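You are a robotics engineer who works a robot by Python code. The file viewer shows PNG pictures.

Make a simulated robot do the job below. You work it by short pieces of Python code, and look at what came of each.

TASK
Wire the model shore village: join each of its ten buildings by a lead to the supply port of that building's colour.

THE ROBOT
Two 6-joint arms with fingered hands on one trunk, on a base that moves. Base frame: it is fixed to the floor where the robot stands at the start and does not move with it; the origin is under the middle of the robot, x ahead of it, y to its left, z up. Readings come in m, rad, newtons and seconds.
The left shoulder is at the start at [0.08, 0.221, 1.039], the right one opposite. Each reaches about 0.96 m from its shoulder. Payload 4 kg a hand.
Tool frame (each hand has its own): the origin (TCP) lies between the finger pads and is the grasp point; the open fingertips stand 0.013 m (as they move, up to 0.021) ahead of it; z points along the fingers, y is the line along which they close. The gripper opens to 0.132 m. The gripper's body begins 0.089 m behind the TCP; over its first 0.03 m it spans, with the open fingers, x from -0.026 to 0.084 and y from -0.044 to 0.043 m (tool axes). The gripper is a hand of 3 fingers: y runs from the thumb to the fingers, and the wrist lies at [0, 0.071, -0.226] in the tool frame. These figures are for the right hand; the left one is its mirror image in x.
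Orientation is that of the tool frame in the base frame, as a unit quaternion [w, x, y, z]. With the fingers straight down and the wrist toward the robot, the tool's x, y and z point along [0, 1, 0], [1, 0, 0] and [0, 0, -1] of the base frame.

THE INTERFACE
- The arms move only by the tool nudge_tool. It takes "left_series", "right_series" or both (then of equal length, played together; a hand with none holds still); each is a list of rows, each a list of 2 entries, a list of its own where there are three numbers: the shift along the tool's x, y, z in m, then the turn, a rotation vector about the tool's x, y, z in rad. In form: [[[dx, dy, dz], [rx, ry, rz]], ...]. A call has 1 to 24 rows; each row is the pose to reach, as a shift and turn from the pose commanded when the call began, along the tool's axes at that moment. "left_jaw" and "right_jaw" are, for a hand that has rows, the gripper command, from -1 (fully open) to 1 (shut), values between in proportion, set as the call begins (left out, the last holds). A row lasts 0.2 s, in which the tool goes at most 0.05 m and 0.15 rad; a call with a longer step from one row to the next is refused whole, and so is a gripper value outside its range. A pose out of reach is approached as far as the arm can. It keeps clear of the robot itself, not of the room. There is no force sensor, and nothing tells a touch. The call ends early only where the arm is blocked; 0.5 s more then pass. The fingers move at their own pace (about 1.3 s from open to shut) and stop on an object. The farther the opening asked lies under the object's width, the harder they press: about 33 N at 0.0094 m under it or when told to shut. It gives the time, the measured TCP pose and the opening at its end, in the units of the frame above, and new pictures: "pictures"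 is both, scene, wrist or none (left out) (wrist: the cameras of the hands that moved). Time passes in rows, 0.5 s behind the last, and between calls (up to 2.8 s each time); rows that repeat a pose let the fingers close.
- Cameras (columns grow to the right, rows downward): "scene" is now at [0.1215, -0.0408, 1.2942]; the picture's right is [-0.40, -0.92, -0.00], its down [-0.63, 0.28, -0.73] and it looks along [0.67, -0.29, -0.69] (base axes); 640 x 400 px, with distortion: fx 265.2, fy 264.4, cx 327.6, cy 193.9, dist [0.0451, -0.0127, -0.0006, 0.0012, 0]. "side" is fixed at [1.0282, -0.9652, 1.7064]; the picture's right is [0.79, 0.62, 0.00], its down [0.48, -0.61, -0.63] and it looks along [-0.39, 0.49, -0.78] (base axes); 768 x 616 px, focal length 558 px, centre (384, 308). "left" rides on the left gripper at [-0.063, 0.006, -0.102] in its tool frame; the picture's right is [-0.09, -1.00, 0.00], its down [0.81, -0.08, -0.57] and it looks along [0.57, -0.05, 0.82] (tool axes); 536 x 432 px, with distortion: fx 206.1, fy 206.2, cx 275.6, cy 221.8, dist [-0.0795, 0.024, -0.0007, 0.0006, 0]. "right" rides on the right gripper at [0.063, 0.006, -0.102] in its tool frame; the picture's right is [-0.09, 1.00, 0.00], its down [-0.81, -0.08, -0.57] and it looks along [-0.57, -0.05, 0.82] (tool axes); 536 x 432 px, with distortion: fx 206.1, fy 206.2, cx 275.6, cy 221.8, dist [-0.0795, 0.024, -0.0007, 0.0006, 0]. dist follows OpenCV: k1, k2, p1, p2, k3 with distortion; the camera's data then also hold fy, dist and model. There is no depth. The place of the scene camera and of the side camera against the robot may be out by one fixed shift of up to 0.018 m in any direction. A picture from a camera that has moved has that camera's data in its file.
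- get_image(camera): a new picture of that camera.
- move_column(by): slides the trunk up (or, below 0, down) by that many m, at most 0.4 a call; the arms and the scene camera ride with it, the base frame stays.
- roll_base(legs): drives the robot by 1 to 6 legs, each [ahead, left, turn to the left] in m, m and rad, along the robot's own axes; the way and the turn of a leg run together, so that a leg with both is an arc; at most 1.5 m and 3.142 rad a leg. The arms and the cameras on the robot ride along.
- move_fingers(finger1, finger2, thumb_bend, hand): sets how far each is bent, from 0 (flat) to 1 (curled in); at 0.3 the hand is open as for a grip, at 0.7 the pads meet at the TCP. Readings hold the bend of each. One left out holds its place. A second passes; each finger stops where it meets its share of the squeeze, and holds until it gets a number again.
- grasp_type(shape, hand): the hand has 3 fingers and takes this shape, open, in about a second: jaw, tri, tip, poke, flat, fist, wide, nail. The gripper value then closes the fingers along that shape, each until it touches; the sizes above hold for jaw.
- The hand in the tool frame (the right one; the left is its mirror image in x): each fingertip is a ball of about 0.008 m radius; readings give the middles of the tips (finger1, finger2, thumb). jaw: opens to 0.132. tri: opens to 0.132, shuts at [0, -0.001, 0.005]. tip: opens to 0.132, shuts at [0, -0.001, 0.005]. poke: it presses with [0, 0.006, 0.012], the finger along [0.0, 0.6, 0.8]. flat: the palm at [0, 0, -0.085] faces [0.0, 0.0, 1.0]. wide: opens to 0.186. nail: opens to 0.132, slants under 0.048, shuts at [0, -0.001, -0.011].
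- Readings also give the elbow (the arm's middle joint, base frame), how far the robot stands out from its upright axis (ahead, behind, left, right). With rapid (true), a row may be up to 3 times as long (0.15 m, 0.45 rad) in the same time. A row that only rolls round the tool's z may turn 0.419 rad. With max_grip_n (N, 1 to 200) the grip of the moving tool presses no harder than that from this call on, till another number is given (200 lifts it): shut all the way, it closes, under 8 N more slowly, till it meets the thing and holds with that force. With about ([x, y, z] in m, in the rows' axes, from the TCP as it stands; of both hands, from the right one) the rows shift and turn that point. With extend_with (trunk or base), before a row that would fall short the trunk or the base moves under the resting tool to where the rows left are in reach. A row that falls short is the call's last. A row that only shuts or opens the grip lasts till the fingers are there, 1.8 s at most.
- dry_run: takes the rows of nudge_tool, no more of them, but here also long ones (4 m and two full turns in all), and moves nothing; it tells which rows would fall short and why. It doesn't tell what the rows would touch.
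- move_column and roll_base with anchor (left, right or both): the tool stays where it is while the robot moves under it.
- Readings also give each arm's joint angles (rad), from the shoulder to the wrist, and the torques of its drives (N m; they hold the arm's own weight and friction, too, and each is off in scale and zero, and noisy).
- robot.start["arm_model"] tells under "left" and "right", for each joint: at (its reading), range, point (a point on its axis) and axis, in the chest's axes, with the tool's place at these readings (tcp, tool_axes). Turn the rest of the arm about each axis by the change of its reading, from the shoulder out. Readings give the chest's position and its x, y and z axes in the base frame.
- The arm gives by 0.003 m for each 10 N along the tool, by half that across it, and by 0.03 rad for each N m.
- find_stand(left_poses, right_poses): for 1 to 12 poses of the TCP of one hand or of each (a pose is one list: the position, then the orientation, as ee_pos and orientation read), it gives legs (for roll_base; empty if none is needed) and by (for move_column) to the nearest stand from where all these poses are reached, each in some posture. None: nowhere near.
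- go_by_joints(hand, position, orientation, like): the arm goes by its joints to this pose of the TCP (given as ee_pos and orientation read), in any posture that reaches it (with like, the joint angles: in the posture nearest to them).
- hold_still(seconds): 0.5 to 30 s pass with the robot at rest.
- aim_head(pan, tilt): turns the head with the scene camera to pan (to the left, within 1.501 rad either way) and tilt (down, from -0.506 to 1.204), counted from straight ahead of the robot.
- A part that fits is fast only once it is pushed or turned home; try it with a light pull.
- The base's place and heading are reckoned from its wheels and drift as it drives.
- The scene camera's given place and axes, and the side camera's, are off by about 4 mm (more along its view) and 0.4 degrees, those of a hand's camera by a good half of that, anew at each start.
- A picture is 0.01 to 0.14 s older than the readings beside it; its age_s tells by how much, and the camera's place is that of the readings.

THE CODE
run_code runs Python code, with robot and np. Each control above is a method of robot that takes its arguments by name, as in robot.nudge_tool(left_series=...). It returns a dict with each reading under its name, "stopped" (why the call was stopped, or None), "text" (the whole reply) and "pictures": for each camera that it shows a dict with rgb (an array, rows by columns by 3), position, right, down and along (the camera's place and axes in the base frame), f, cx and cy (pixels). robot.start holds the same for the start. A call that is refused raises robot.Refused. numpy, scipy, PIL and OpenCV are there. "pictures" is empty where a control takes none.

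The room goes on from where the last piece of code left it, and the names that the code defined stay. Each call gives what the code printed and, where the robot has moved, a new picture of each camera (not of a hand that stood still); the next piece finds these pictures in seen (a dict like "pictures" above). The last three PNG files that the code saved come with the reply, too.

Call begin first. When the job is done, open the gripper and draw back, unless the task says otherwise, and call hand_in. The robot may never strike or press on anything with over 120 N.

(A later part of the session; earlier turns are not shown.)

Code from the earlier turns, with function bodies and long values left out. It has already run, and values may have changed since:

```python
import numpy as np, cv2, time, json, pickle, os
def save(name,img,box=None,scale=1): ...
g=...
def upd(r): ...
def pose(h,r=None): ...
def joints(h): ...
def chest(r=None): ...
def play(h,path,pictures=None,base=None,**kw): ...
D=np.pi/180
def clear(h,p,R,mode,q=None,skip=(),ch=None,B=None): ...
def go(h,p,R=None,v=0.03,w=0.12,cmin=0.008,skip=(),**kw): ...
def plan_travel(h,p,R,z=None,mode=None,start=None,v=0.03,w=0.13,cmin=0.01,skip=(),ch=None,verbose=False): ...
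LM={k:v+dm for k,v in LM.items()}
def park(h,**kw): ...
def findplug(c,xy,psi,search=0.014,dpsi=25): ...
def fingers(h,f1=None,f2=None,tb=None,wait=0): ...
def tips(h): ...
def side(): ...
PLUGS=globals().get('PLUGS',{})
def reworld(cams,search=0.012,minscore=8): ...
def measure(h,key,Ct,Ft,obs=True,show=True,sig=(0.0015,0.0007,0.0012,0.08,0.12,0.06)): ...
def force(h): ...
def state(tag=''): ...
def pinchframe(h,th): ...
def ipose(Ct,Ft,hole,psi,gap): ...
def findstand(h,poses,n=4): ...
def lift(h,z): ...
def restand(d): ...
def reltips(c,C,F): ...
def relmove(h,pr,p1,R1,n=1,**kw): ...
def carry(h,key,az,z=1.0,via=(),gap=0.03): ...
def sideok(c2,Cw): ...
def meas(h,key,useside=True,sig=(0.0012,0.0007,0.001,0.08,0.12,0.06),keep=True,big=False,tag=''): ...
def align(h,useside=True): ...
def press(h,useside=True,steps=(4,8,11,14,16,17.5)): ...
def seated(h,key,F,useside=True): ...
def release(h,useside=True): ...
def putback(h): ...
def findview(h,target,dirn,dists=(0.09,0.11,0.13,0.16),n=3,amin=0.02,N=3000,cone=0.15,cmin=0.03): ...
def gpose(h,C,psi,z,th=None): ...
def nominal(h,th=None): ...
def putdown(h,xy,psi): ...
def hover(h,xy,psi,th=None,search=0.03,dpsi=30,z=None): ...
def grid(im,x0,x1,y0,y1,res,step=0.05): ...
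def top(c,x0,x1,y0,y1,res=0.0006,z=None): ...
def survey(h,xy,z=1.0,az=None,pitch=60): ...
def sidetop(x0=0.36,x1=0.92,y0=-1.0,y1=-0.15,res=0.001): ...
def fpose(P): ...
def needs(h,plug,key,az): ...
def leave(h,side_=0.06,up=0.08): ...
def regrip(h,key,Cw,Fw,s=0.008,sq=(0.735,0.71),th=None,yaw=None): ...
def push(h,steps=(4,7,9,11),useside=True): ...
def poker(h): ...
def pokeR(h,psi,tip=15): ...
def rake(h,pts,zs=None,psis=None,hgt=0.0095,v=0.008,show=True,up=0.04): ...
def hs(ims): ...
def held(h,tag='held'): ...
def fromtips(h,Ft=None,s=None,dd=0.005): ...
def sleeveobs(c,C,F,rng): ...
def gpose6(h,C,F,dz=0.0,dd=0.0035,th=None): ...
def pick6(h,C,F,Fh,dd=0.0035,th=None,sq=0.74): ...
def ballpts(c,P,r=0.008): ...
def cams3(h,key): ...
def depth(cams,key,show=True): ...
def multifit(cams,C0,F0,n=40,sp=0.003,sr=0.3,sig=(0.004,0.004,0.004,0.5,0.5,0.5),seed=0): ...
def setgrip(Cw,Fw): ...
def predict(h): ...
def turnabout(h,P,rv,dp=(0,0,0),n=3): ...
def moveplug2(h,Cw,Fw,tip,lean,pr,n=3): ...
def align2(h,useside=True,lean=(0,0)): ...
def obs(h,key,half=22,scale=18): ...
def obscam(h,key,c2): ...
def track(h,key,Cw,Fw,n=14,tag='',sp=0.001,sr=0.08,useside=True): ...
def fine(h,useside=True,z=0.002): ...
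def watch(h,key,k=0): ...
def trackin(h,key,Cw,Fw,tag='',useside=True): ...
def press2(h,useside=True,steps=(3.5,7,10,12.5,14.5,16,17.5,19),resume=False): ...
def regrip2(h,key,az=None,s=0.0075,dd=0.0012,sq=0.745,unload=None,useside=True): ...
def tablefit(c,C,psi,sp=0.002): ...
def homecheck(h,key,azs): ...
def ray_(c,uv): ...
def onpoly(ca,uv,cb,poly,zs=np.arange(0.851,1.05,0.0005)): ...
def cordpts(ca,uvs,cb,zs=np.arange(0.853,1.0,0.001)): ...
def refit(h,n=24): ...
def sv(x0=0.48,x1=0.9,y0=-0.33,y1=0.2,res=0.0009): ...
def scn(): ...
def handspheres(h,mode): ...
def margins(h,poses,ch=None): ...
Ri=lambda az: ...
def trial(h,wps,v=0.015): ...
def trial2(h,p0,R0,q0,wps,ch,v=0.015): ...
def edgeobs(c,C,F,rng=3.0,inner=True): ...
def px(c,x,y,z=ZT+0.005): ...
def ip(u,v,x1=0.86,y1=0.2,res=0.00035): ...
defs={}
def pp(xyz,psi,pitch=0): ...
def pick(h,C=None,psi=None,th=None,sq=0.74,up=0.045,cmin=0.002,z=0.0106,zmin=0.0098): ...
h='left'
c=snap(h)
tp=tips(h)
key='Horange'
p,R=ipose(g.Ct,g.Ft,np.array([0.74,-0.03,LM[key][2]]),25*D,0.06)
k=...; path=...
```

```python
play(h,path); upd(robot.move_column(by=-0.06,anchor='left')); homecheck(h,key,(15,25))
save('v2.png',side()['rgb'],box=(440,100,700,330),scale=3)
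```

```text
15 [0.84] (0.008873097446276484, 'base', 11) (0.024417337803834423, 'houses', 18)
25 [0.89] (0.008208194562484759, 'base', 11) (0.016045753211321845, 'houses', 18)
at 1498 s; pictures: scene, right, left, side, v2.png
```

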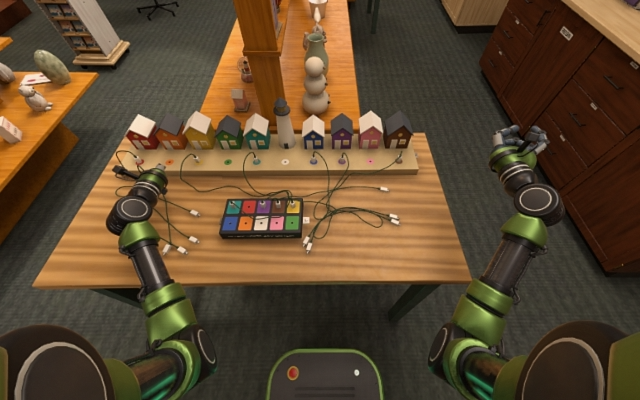

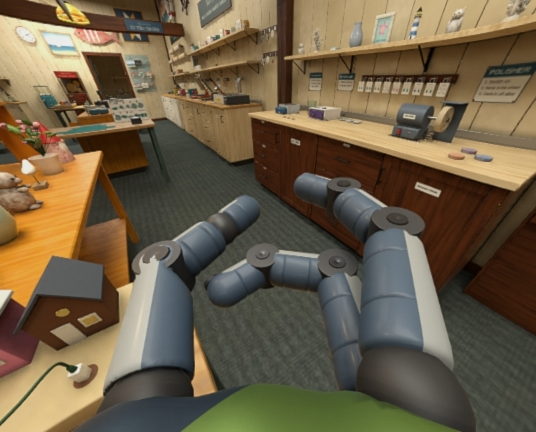

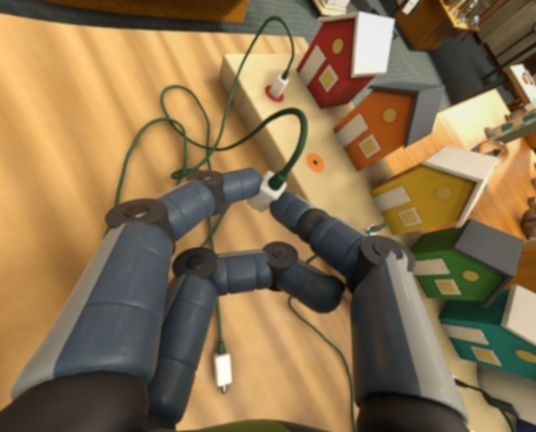

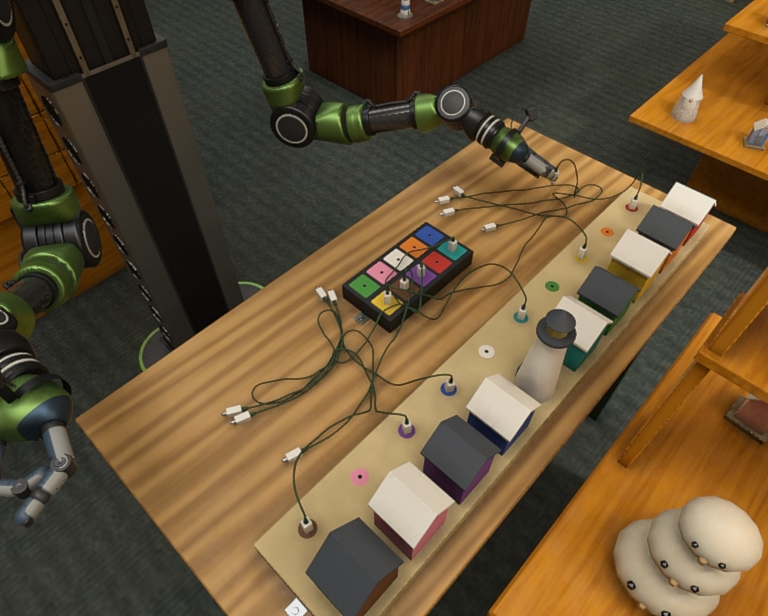

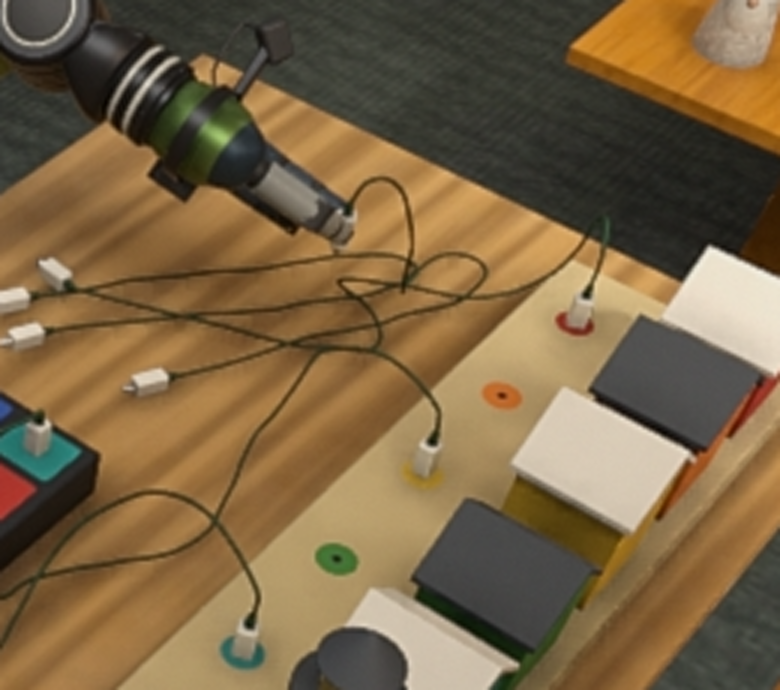

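```python
az=18*D; g.key=key; g.az=az; g.useobs=False
go(h,*ipose(g.Ct,g.Ft,LM[key],az,0.05),v=0.015); go(h,*ipose(g.Ct,g.Ft,LM[key],az,0.03),v=0.012)
save('v2.png',side()['rgb'],box=(480,100,700,300),scale=3)
align2(h)
```

```text
reg 65 [ 0.4 -0.5  0.7] own [-0.5 -2.7 30.8] [-4.9 -2.8] rms 0.87 d [ 1.  -0.2 -0.1] [ 1.  6. -1.] tq [21.5  9.8]
 sc 24 [26, 9] n5 tip [ 1.4 -0.  12.3] lean [ 3.6 -0.2] tips [[-7.5, 12.6, -5.3], [-5.9, -11.2, -3.6]] hz 40.6 gap 24.0 tq [21.3  9.7]
 sc 27 [28, 9] n13 tip [-0.8  0.5  4.8] lean [-1.2  1.8] tips [[-7.4, 12.3, -5.9], [-6.6, -11.5, -3.5]] hz 33.8 gap 24.0 tq [21.2  9.3]
 sc 28 [30, 9] n13 tip [0.6 0.9 1.1] lean [-0.9  2.1] tips [[-7.4, 12.3, -5.9], [-6.6, -11.6, -3.5]] hz 30.1 gap 24.0 tq [21.3  9.6]
 sc 25 [28, 8] n14 tip [-0.5 -0.1  2.9] lean [-1.   2.1] tips [[-7.3, 12.2, -5.8], [-6.6, -11.6, -3.4]] hz 31.8 gap 24.0 tq [20.9  9.6]
clear at home (0.008612134520196425, 'base', 11)
at 1507 s; pictures: scene, left, side, v2.png, m.png
```

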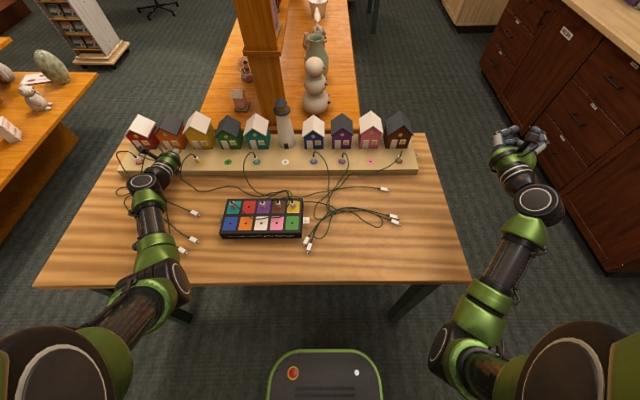

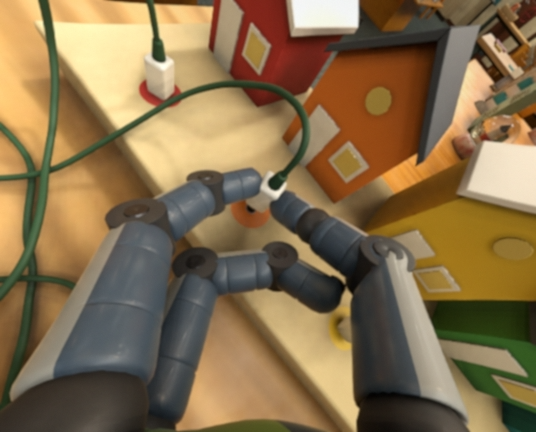

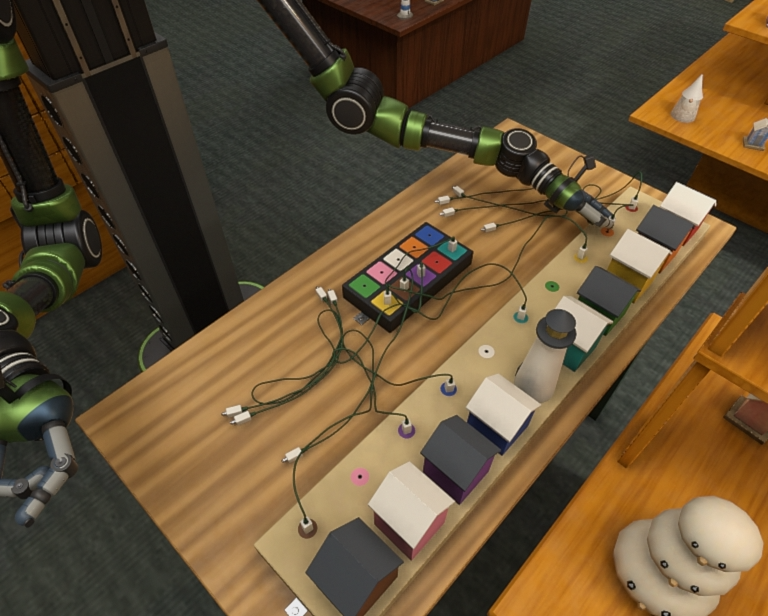

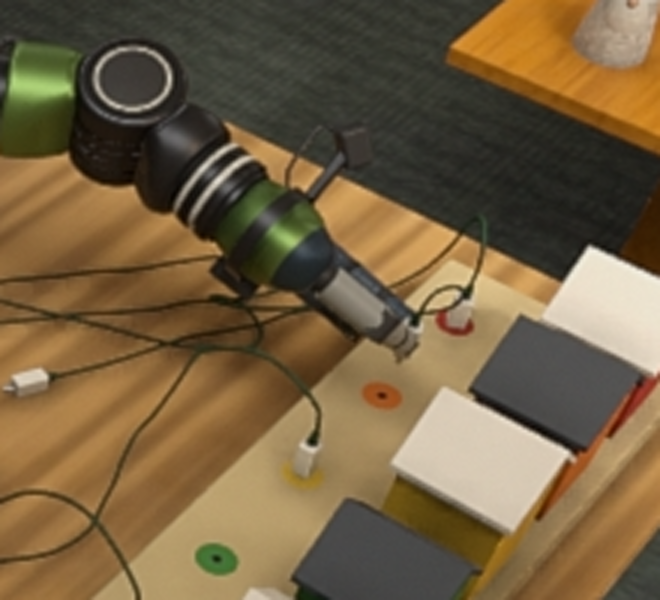

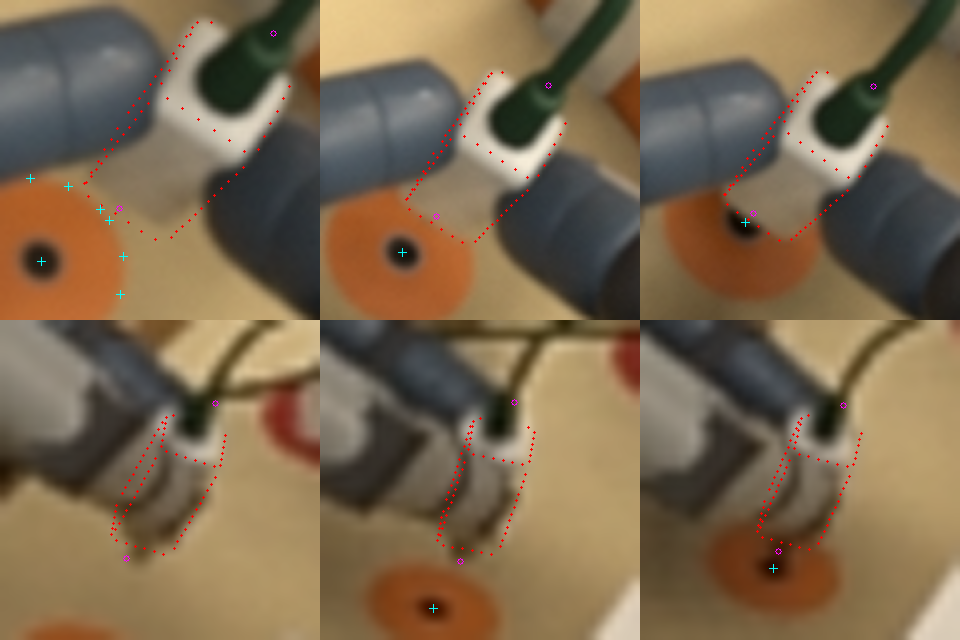

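```python
ok=press2(h); print(ok)
```

```text
3.5 sc 27 n6 tip [-0.1 -0.1 -2.9] lean [-0.5  2.7] yaw 16 tips [[-7.6, 11.4, -4.8], [-6.7, -11.5, -3.8]] hz 26.3 gap 23.0 tq [19.7  8. ]
 7.0 sc 26 n6 tip [-0.  -0.1 -4.5] lean [-1.   2.7] yaw 16 tips [[-7.3, 11.4, -4.6], [-6.4, -11.5, -3.7]] hz 24.4 gap 23.0 tq [18.2  6.8]
10.0 sc 28 n6 tip [-0.   0.  -5.6] lean [-0.2  2.8] yaw 16 tips [[-6.9, 11.4, -4.2], [-5.9, -11.5, -3.3]] hz 22.7 gap 23.0 tq [17.2  5.8]
12.5 sc 26 n6 tip [ 0.3  0.2 -4.9] lean [-0.3  9.4] yaw 21 tips [[-5.8, 11.4, -4.2], [-3.8, -14.3, 2.6]] hz 21.3 gap 26.6 tq [19.5  7.6]
NOT IN
False
at 1512 s; pictures: scene, left, side, m.png
```

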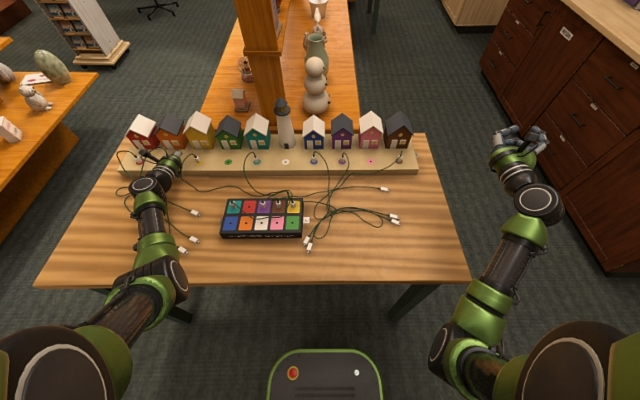

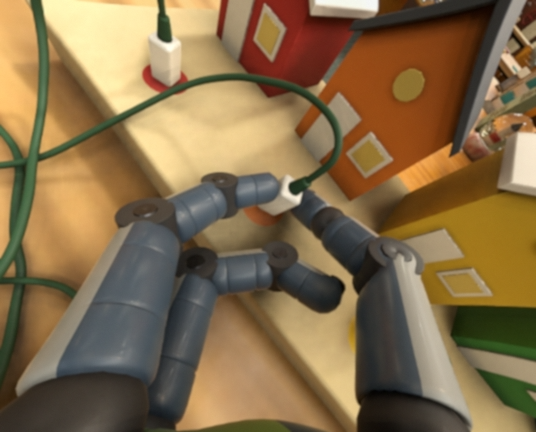

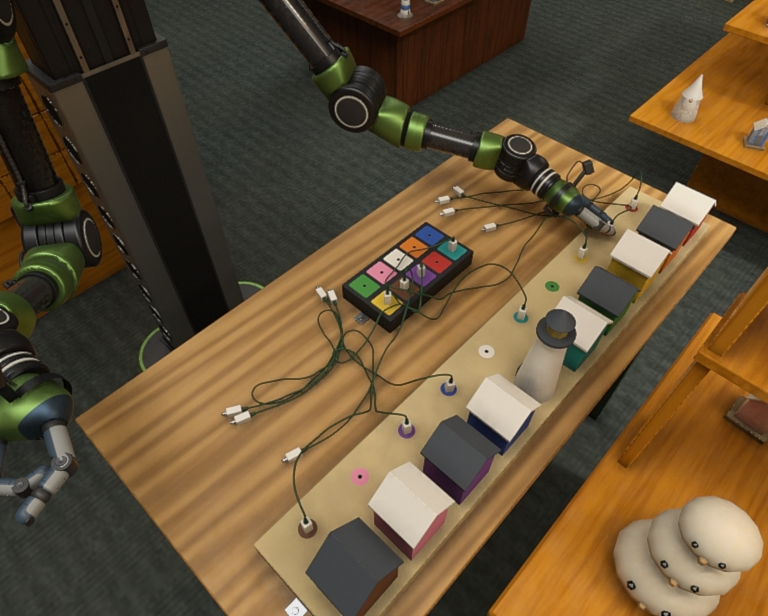

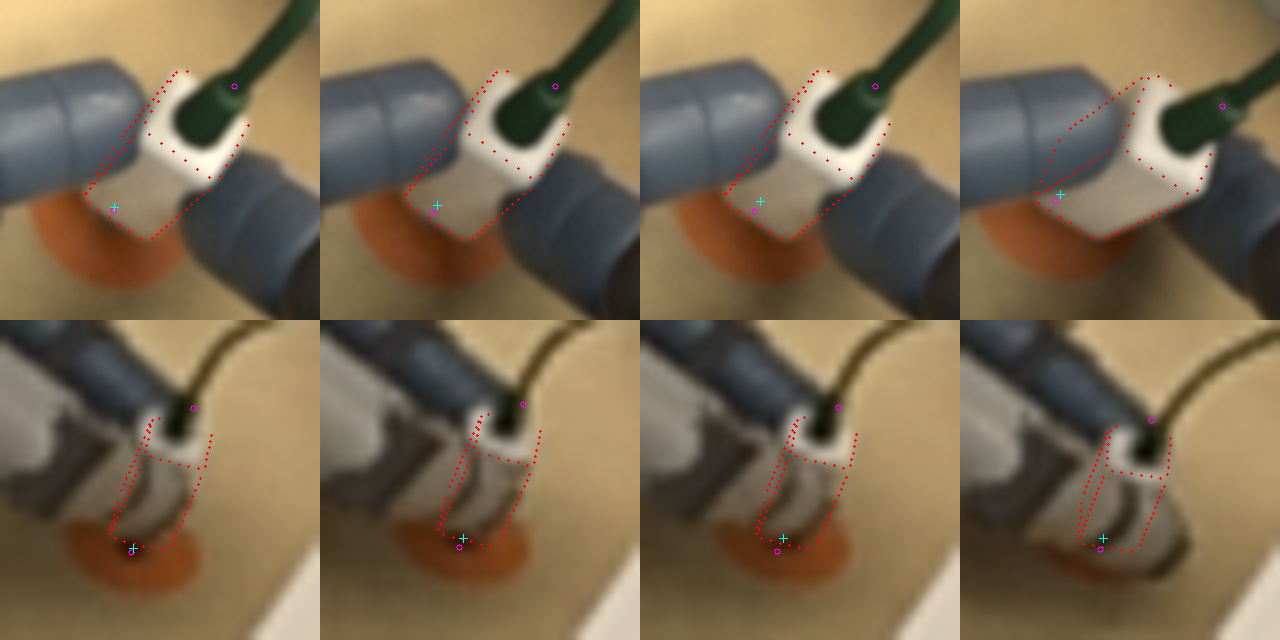

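```python
print(g.r[h+'_bend'],tips(h)); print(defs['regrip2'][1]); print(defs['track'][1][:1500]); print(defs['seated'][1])
```

```text
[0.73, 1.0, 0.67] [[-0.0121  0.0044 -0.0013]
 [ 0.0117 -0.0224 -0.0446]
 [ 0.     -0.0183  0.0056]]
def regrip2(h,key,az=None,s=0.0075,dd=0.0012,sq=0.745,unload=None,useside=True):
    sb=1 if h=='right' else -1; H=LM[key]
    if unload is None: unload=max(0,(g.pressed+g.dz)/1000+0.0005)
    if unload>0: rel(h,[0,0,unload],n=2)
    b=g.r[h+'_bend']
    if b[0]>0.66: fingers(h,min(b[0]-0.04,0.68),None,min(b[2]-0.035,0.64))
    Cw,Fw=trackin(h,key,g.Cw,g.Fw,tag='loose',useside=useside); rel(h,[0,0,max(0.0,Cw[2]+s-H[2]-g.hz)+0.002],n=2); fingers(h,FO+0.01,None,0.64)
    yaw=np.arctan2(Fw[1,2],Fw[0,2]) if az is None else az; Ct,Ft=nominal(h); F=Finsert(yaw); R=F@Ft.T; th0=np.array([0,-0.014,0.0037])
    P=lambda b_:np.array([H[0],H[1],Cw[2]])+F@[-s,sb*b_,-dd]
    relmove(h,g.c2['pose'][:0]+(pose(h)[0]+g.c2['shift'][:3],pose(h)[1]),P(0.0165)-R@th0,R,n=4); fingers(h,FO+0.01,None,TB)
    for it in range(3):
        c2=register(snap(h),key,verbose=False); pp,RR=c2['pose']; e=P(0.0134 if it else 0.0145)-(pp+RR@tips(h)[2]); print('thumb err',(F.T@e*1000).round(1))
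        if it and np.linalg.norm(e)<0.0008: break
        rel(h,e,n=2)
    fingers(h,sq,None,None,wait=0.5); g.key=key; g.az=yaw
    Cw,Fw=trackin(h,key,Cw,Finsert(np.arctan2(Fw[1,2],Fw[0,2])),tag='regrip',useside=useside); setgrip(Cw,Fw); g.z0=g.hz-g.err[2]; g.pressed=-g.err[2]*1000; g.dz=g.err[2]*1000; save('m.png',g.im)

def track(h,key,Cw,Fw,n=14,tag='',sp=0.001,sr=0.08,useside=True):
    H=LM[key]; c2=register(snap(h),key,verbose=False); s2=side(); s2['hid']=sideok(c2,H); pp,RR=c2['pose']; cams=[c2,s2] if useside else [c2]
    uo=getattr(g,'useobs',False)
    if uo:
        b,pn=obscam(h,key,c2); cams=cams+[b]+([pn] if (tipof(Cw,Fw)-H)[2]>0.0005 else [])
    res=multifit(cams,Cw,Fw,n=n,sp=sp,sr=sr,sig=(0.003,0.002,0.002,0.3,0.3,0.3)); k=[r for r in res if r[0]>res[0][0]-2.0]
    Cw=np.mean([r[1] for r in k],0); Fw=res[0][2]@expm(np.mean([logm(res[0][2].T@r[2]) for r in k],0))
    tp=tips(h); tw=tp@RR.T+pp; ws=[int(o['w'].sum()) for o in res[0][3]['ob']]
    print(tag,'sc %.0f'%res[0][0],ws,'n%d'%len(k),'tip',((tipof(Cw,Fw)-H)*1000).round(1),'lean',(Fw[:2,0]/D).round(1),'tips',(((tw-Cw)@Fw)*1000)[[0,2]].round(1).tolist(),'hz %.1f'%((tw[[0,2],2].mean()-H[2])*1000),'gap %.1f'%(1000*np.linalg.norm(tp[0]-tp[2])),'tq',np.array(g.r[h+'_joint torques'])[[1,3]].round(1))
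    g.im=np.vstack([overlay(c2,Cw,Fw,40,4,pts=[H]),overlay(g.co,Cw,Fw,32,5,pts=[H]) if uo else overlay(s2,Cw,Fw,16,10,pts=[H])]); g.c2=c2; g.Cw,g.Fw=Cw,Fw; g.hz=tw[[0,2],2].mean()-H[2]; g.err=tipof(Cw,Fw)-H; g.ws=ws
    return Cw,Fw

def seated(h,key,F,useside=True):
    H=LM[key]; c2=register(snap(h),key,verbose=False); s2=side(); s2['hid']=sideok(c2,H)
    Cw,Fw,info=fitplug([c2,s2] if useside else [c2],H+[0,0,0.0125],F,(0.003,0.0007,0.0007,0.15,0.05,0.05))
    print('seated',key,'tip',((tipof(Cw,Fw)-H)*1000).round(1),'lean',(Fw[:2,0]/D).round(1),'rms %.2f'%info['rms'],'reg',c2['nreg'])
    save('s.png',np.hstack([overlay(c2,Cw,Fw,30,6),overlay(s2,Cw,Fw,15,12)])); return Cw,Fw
at 1512 s; pictures: none, as the robot has not moved
```

```python
print(g.pressed,g.dz); regrip2(h,key,az=18*D,sq=0.755); print(g.r[h+'_bend'])
```

```text
12.5 -7.682094809499662
loose sc 41 n6 tip [ 0.  -0.1 -4. ] lean [-0.1  4.9] yaw 19 tips [[-1.6, 14.3, -3.3], [-6.9, -21.7, 1.3]] hz 21.8 gap 36.7 tq [21.1  9.6]
thumb err [ 1.5  2.4 -1. ]
thumb err [0.1 2.4 0.2]
thumb err [0.2 0.9 0. ]
regrip sc 22 n6 tip [-0.   0.2 -2.9] lean [-2.1  3.1] yaw 17 tips [[-6.6, 12.9, 0.4], [-9.2, -11.8, -0.7]] hz 27.0 gap 24.9 tq [20.8  8.1]
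[0.73, 1.0, 0.64]
at 1527 s; pictures: scene, left, side, m.png
```

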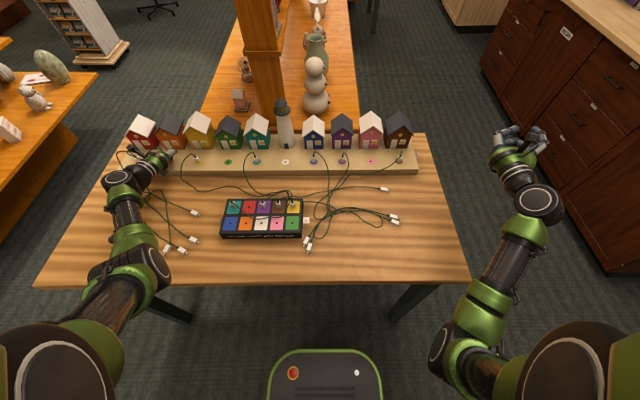

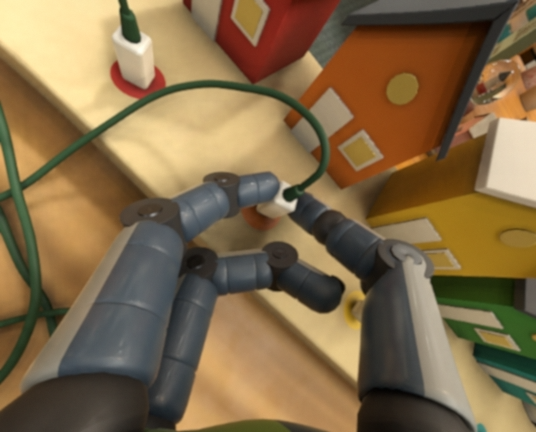

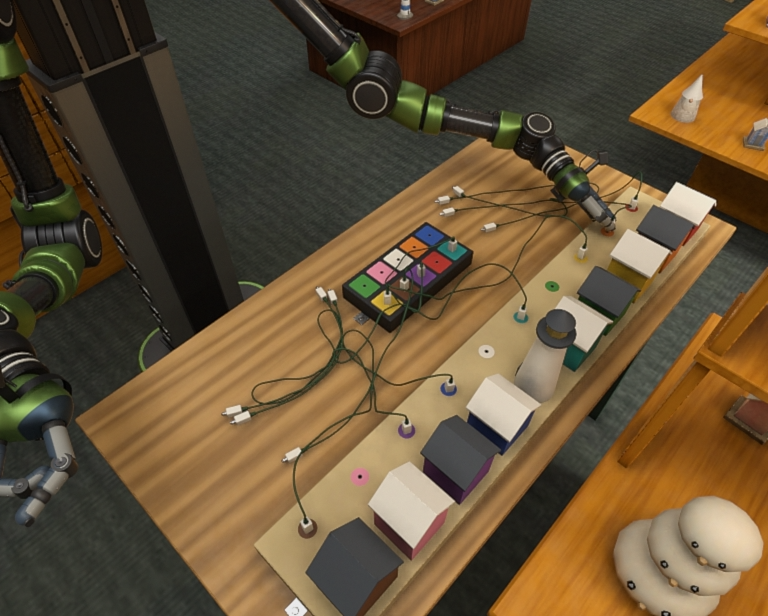

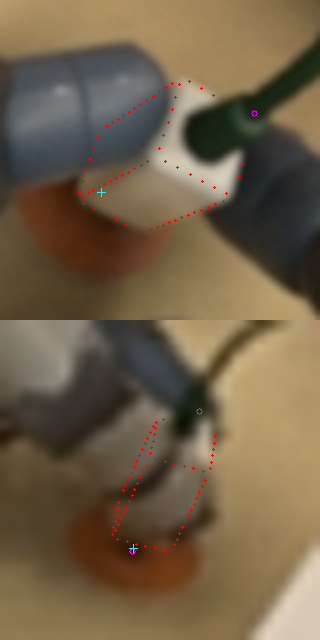

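```python
ok=press2(h,resume=True,steps=(6.5,9.5,12,14,16,17.5,19)); print(ok,g.r[h+'_bend'])
```

```text
6.5 sc 24 n6 tip [-0.2  0.3 -4.1] lean [-0.1  3.6] yaw 16 tips [[-7.9, 12.4, 0.9], [-8.3, -12.1, -0.1]] hz 25.9 gap 24.5 tq [18.6  7. ]
 9.5 sc 24 n6 tip [-0.2  0.4 -5.8] lean [-1.3  3.7] yaw 16 tips [[-7.8, 12.6, 0.6], [-8.4, -11.9, -0.2]] hz 24.2 gap 24.5 tq [16.8  5.1]
12.0 sc 25 n6 tip [-0.1  0.3 -7.2] lean [-2.5  3.8] yaw 16 tips [[-7.6, 12.8, 0.5], [-7.5, -12.2, 0.1]] hz 22.3 gap 25.0 tq [15.2  3.5]
14.0 sc 25 n6 tip [ 0.1  0.3 -7.8] lean [-1.3  3.5] yaw 16 tips [[-7.8, 12.9, 0.5], [-7.5, -12.1, 0.1]] hz 21.8 gap 25.0 tq [13.6  2.8]
16.0 sc 24 n6 tip [  0.3   0.5 -11.3] lean [-0.6  2.9] yaw 17 tips [[-7.8, 12.7, 0.7], [-7.2, -12.3, 0.0]] hz 18.1 gap 25.0 tq [15.5  3.9]
True [0.73, 1.0, 0.64]
at 1533 s; pictures: scene, left, side, m.png
```

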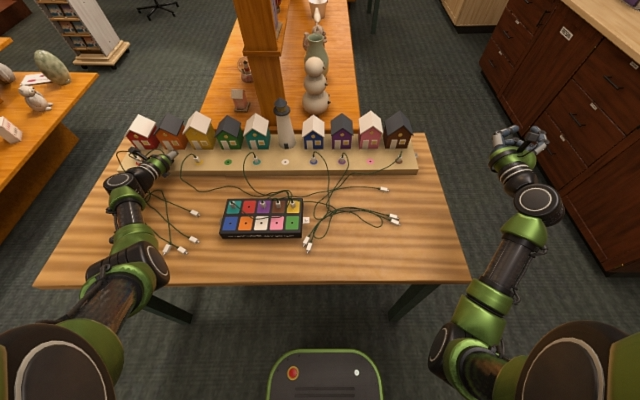

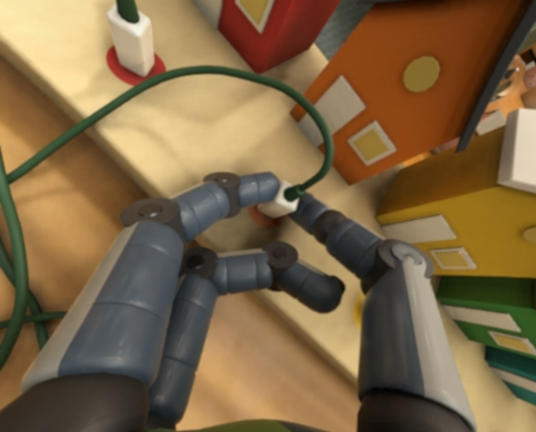

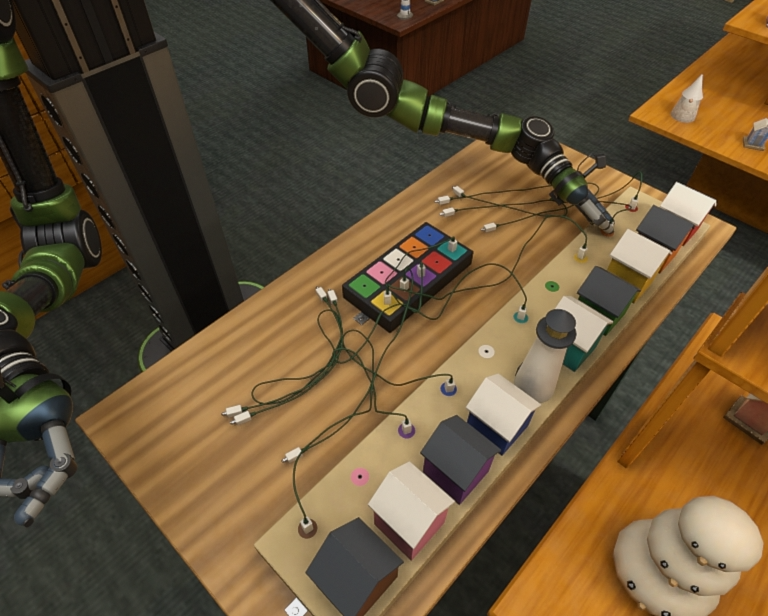

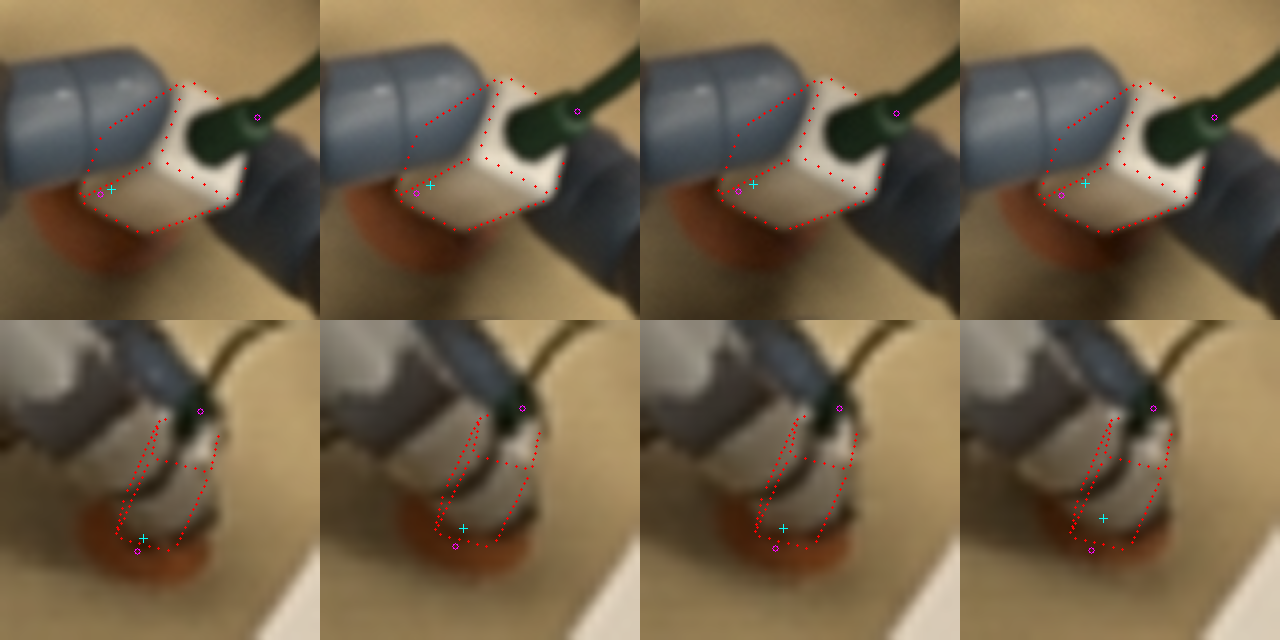

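```python
release(h)
go(h,pose(h)[0]+[-0.04,-0.01,0.06],v=0.015,cmin=0.003); park(h)
c=survey('right',(0.60,-0.07),0.98,az=20,pitch=58); save('v1.png',top(c,0.50,0.90,-0.25,0.2,0.0005)); save('v2.png',sv(0.48,0.95,-0.33,0.22,0.0007))
```

```text
seated Horange tip [ 0.5  0.8 -9.2] lean [1.1 0.7] rms 0.99 reg 52
Traceback (most recent call last):
  File "code249", line 3, in <module>
    c=survey('right',(0.60,-0.07),0.98,az=20,pitch=58); save('v1.png',top(c,0.50,0.90,-0.25,0.2,0.0005)); save('v2.png',sv(0.48,0.95,-0.33,0.22,0.0007))
RuntimeError: no survey pose
at 1541 s; pictures: scene, left, side, s.png
```

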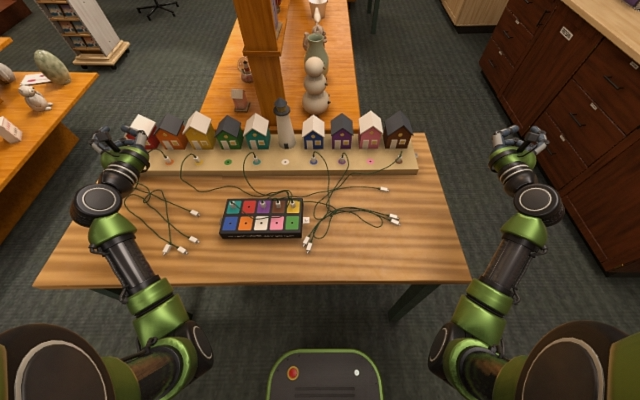

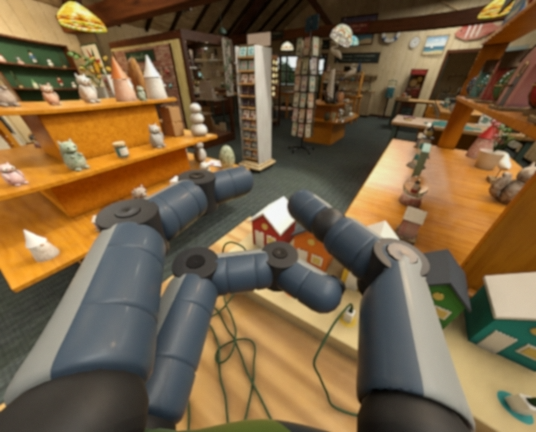

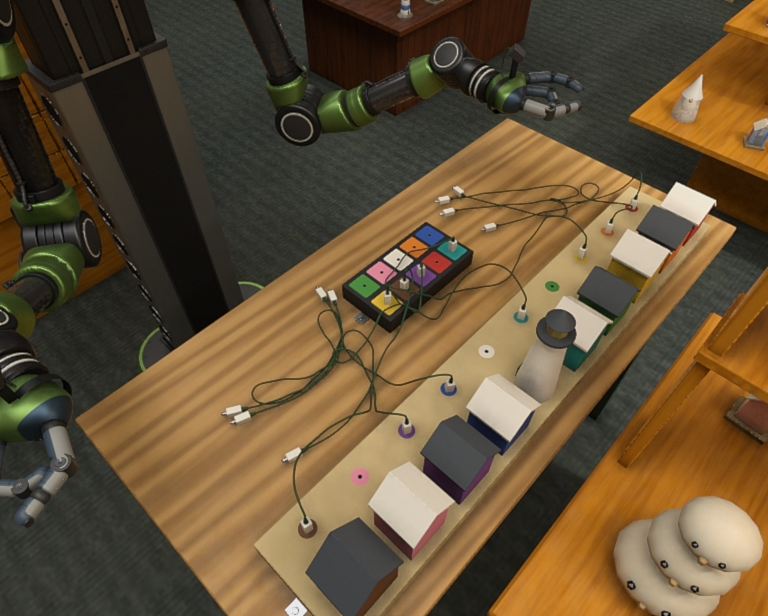

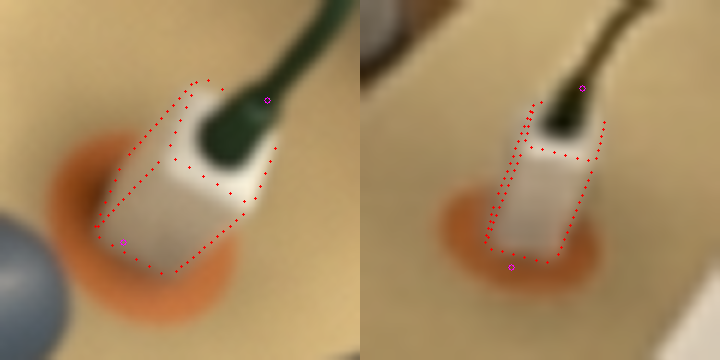

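```python
for hh in ('left','right'):
    g.Ct,g.Ft=nominal(hh); print(hh); homecheck(hh,'Sred',(-45,-30,-20,-10,0,10,20,30,45))
C,psi=PLUGS['H1']; ch=chest()
for hh,pss in (('left',(163,180,-165)),('right',(163,148,135))):
    for ps in pss:
        print(hh,ps,margins(hh,[gpose(hh,C,ps*D,0.011),gpose(hh,C,ps*D,0.06)]),findstand(hh,[gpose(hh,C,ps*D,0.011),gpose(hh,C,ps*D,0.06)],2))
save('v2.png',sv(0.48,0.95,-0.5,0.22,0.0007))
```

```text
left
-45 [0.12] (-0.010499999999999999, 'Steal', 3) (-0.010499999999999999, 'Steal', 3)
-30 [0.39] (-0.010408553390783577, 'Steal', 3) (-0.010408553390783577, 'Steal', 3)
-20 [0.6] (-0.00600135854979853, 'Steal', 2) (-0.00600135854979853, 'Steal', 2)
-10 [0.69] (-0.001140863131435436, 'Steal', 2) (-0.001140863131435436, 'Steal', 2)
0 [0.63] (0.00019119764899407261, 'Spurple', 17) (0.00019119764899407261, 'Spurple', 17)
10 [0.6] (-0.005098875144602626, 'Spurple', 17) (-0.005098875144602626, 'Spurple', 17)
20 [0.59] (-0.006603977434497589, 'Spurple', 17) (-0.006603977434497589, 'Spurple', 17)
30 [0.5] (-0.0066911521277164265, 'Spurple', 17) (-0.0066911521277164265, 'Spurple', 17)
45 [-0.02] (-0.003519107171679403, 'Spurple', 17) (-0.003519107171679403, 'Spurple', 17)
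right
-45 [0.65] (-0.006255522313961362, 'Steal', 17) (-0.006255522313961362, 'Steal', 17)
-30 [0.43] (-0.0060651142908782485, 'Steal', 17) (-0.0060651142908782485, 'Steal', 17)
-20 [0.21] (-0.003545153608414219, 'Steal', 17) (-0.003545153608414219, 'Steal', 17)
-10 [-0.13] (0.0022014866422860463, 'Steal', 17) (0.0022014866422860463, 'Steal', 17)
0 [0.53] (-0.003865575719266579, 'Spurple', 2) (-0.003865575719266579, 'Spurple', 2)
10 [1.09] (-0.009, 'Spurple', 2) (-0.009, 'Spurple', 2)
20 [1.12] (-0.010499999999999999, 'Spurple', 3) (-0.010499999999999999, 'Spurple', 3)
30 [1.15] (-0.010499999999999999, 'Spurple', 3) (-0.010499999999999999, 'Spurple', 3)
45 [0.89] (-0.0020934583080201748, 'Spurple', 11) (-0.0020934583080201748, 'Spurple', 11)
left 163 [-0.2, -0.34] [(-0.162, 0.37, array([0.038, 0.389, 0.197]), 1.58), (-0.158, 0.38, array([0.038, 0.439, 0.157]), 1.54)]
left 180 [-0.09, -0.22] [(-0.194, 0.35, array([-0.122,  0.489, -0.   ]), 1.383), (-0.177, 0.36, array([-0.062,  0.339,  0.117]), 1.5)]
left -165 [0.0, -0.11] [(-0.191, 0.36, array([-0.061,  0.239,  0.117]), 1.5), (-0.191, 0.37, array([0.039, 0.189, 0.197]), 1.58)]
right 163 [-9, -9] [(-0.159, 0.31, array([-0.122,  0.489, -0.   ]), 1.383), (-0.158, 0.4, array([-0.002,  0.439,  0.157]), 1.54)]
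right 148 [-9, -9] [(-0.147, 0.35, array([-0.002,  0.489,  0.197]), 1.58), (-0.147, 0.35, array([-0.002,  0.489,  0.197]), 1.58)]
right 135 [-9, -9] [(-0.255, 0.42, array([0.04 , 0.089, 0.   ]), 1.383), (-0.248, 0.39, array([0.039, 0.139, 0.   ]), 1.383)]
at 1541 s; pictures: v2.png
```

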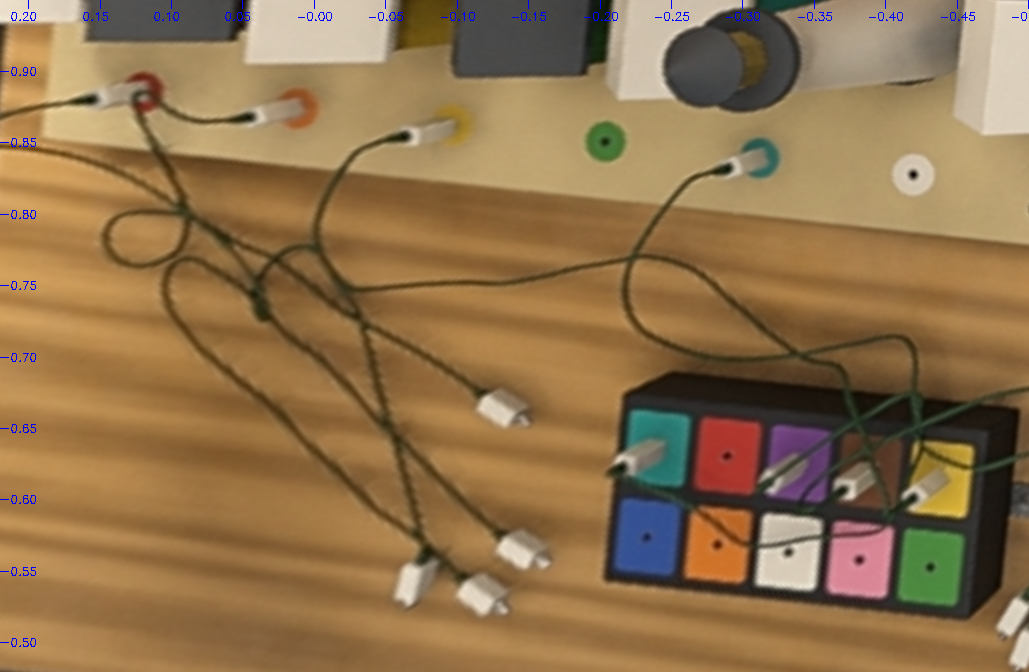

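```python
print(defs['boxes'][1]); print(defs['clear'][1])
for hh in ('left','right'):
  for th in (38,30,22):
    Ct,Ft=nominal(hh,th*D); row=[]
    for az in range(-24,13,3):
        p,R=ipose(Ct,Ft,LM['Sred'],az*D,-0.0092); row.append(round(1000*clear(hh,p,R,'pinch',skip=('Sred',))[0],1))
    print(hh,th,'tool pitch',round(np.degrees(np.arcsin(-R[2,2]))),row)
```

```text
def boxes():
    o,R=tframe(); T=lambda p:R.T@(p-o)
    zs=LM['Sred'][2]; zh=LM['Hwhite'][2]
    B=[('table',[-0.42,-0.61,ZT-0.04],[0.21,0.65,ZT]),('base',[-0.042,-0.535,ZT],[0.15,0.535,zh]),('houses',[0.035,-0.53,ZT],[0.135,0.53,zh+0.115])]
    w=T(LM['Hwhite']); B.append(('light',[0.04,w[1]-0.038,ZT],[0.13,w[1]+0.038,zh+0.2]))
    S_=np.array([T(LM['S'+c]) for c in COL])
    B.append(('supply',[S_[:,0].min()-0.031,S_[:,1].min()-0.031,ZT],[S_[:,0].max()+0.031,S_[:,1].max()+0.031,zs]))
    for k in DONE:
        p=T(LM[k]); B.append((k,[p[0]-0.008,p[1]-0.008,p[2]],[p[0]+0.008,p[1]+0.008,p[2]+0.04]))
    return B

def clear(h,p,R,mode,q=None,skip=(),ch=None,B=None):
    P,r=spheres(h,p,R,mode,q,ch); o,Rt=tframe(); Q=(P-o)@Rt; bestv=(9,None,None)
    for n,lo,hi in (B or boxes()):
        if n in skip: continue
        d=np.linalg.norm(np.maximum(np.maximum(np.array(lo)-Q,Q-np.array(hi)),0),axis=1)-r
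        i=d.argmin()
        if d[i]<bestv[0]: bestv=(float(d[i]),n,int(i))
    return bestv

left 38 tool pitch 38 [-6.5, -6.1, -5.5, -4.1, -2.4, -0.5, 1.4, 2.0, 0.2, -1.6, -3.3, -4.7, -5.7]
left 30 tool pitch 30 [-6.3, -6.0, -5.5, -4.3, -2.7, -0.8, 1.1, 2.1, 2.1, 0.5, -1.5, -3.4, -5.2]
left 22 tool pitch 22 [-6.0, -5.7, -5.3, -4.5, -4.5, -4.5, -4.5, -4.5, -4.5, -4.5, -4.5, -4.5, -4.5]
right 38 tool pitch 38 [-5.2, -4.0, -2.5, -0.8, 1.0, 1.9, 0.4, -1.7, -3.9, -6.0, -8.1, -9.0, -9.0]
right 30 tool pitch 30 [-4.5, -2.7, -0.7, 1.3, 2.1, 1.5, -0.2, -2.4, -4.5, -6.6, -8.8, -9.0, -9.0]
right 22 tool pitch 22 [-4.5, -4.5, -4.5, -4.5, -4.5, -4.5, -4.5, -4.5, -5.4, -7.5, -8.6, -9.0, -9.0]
at 1541 s; pictures: none, as the robot has not moved
```

```python
ch=chest(); C,psi=PLUGS['H1']; Ct,Ft=nominal('right')
for d in ([0,0.2,0],[0,0.2,0.04],[0.03,0.2,0.04],[0.03,0.2,0.08],[-0.04,0.2,0]):
    c2=(ch[0]+d,ch[1]); print(d,[margins('right',[gpose('right',C,ps*D,0.011),gpose('right',C,ps*D,0.06)],c2) for ps in (145,152,160)],margins('right',[ipose(Ct,Ft,LM['Sred'],-10*D,z) for z in (-0.01,0.08)],c2))
restand([0,0.2,0.03])
c=survey('right',(0.57,-0.2),1.0,pitch=58); reworld([c],0.014); reworld([c],0.004)
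save('v1.png',top(c,0.50,0.80,-0.42,0.02,0.0004,LM['Sred'][2]))
```

```text
[0, 0.2, 0] [[-0.0, 0.08], [-0.12, -0.06], [0.06, -0.06]] [0.82, 0.59]
[0, 0.2, 0.04] [[-0.1, 0.02], [0.0, -0.14], [-9, 0.03]] [0.93, 0.68]
[0.03, 0.2, 0.04] [[-0.01, 0.08], [-0.11, -0.06], [0.08, -0.06]] [0.86, 0.61]
[0.03, 0.2, 0.08] [[-0.12, 0.01], [0.03, -0.13], [-9, 0.05]] [0.99, 0.71]
[-0.04, 0.2, 0] [[-0.12, -0.01], [0.08, -0.11], [-9, 0.1]] [0.93, 0.7]
stand [-0.777   0.0102  1.4093]
reworld 6 [ 0.8 -0.1 -0.5] res mm 0.3 0.1
reworld 6 [-0.   0.  -0.4] res mm 0.3 0.0
at 1552 s; pictures: scene, right, left, side, v1.png
```

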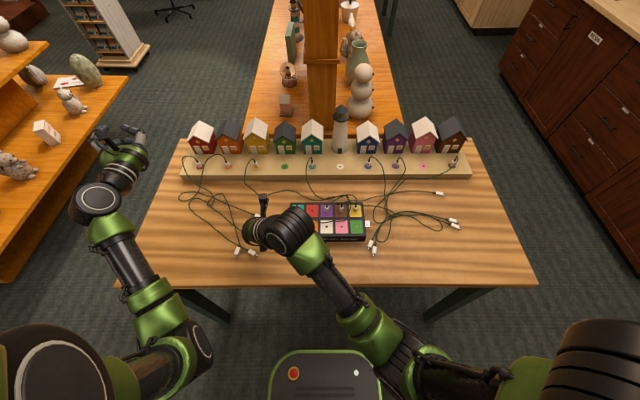

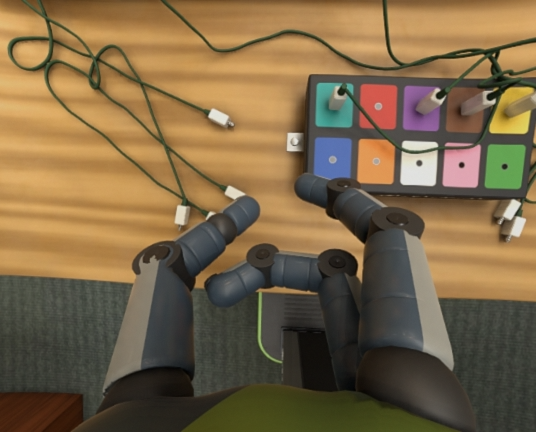

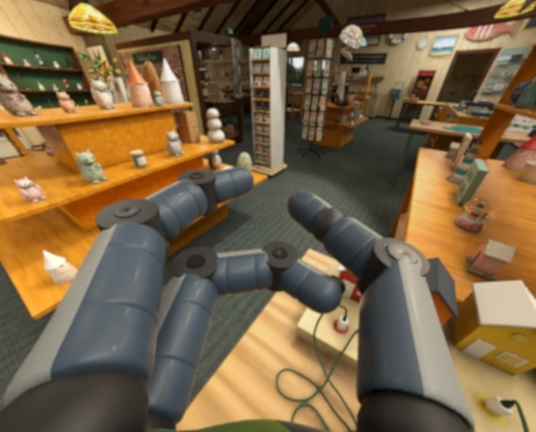

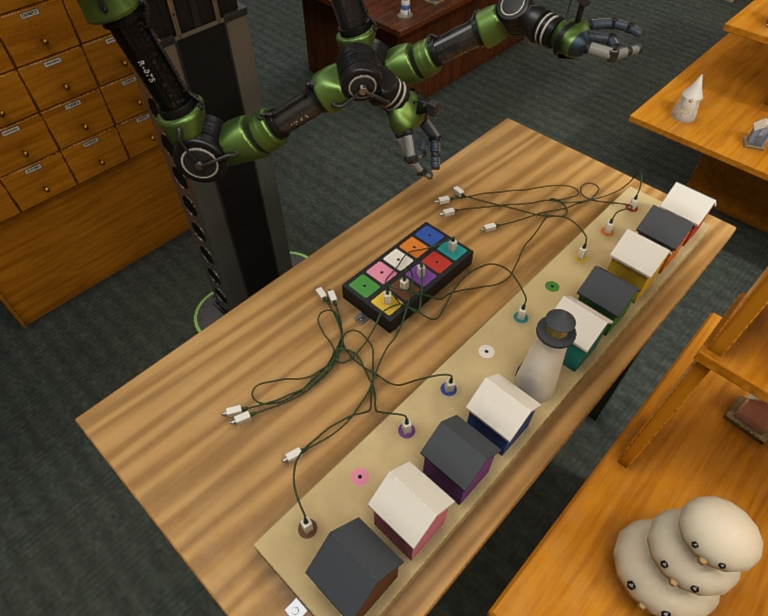

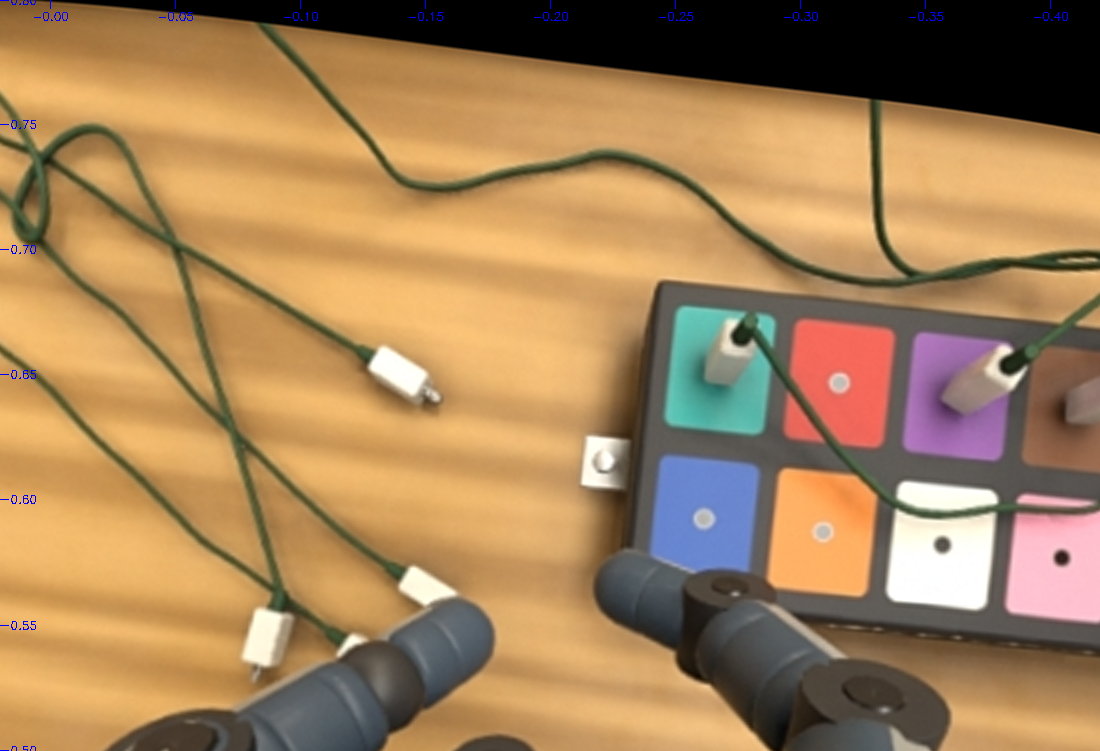

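```python
h='right'; C,psi,F,info=findplug(c,PLUGS['H1'][0],163*D,0.01,15); PLUGS['H1']=(C,psi); print(C,psi/D,info['score'])
ch=chest()
for d in ([0,0,0],[0,0,-0.04],[0,0,-0.08],[0,0,-0.11],[0.035,0,-0.06]):
    c2=(ch[0]+d,ch[1]); print(d,[(ps,margins('right',[gpose('right',C,ps*D,0.011),gpose('right',C,ps*D,0.06)],c2)) for ps in (135,142,165,172)])
```

```text
[ 0.5458 -0.0697  0.857 ] 164.91423916965323 138.58926391601562
[0, 0, 0] [(135, [0.23, 0.3]), (142, [0.07, 0.15]), (165, [0.19, 0.03]), (172, [-9, 0.18])]
[0, 0, -0.04] [(135, [0.29, 0.34]), (142, [0.14, 0.2]), (165, [0.05, -0.05]), (172, [0.21, 0.08])]
[0, 0, -0.08] [(135, [0.33, 0.38]), (142, [0.19, 0.25]), (165, [-0.03, -0.12]), (172, [0.1, 0.0])]
[0, 0, -0.11] [(135, [0.36, 0.41]), (142, [0.23, 0.28]), (165, [-0.09, -0.11]), (172, [0.04, -0.05])]
[0.035, 0, -0.06] [(135, [0.37, 0.42]), (142, [0.23, 0.28]), (165, [-0.08, -0.12]), (172, [0.05, -0.04])]
at 1552 s; pictures: none, as the robot has not moved
```

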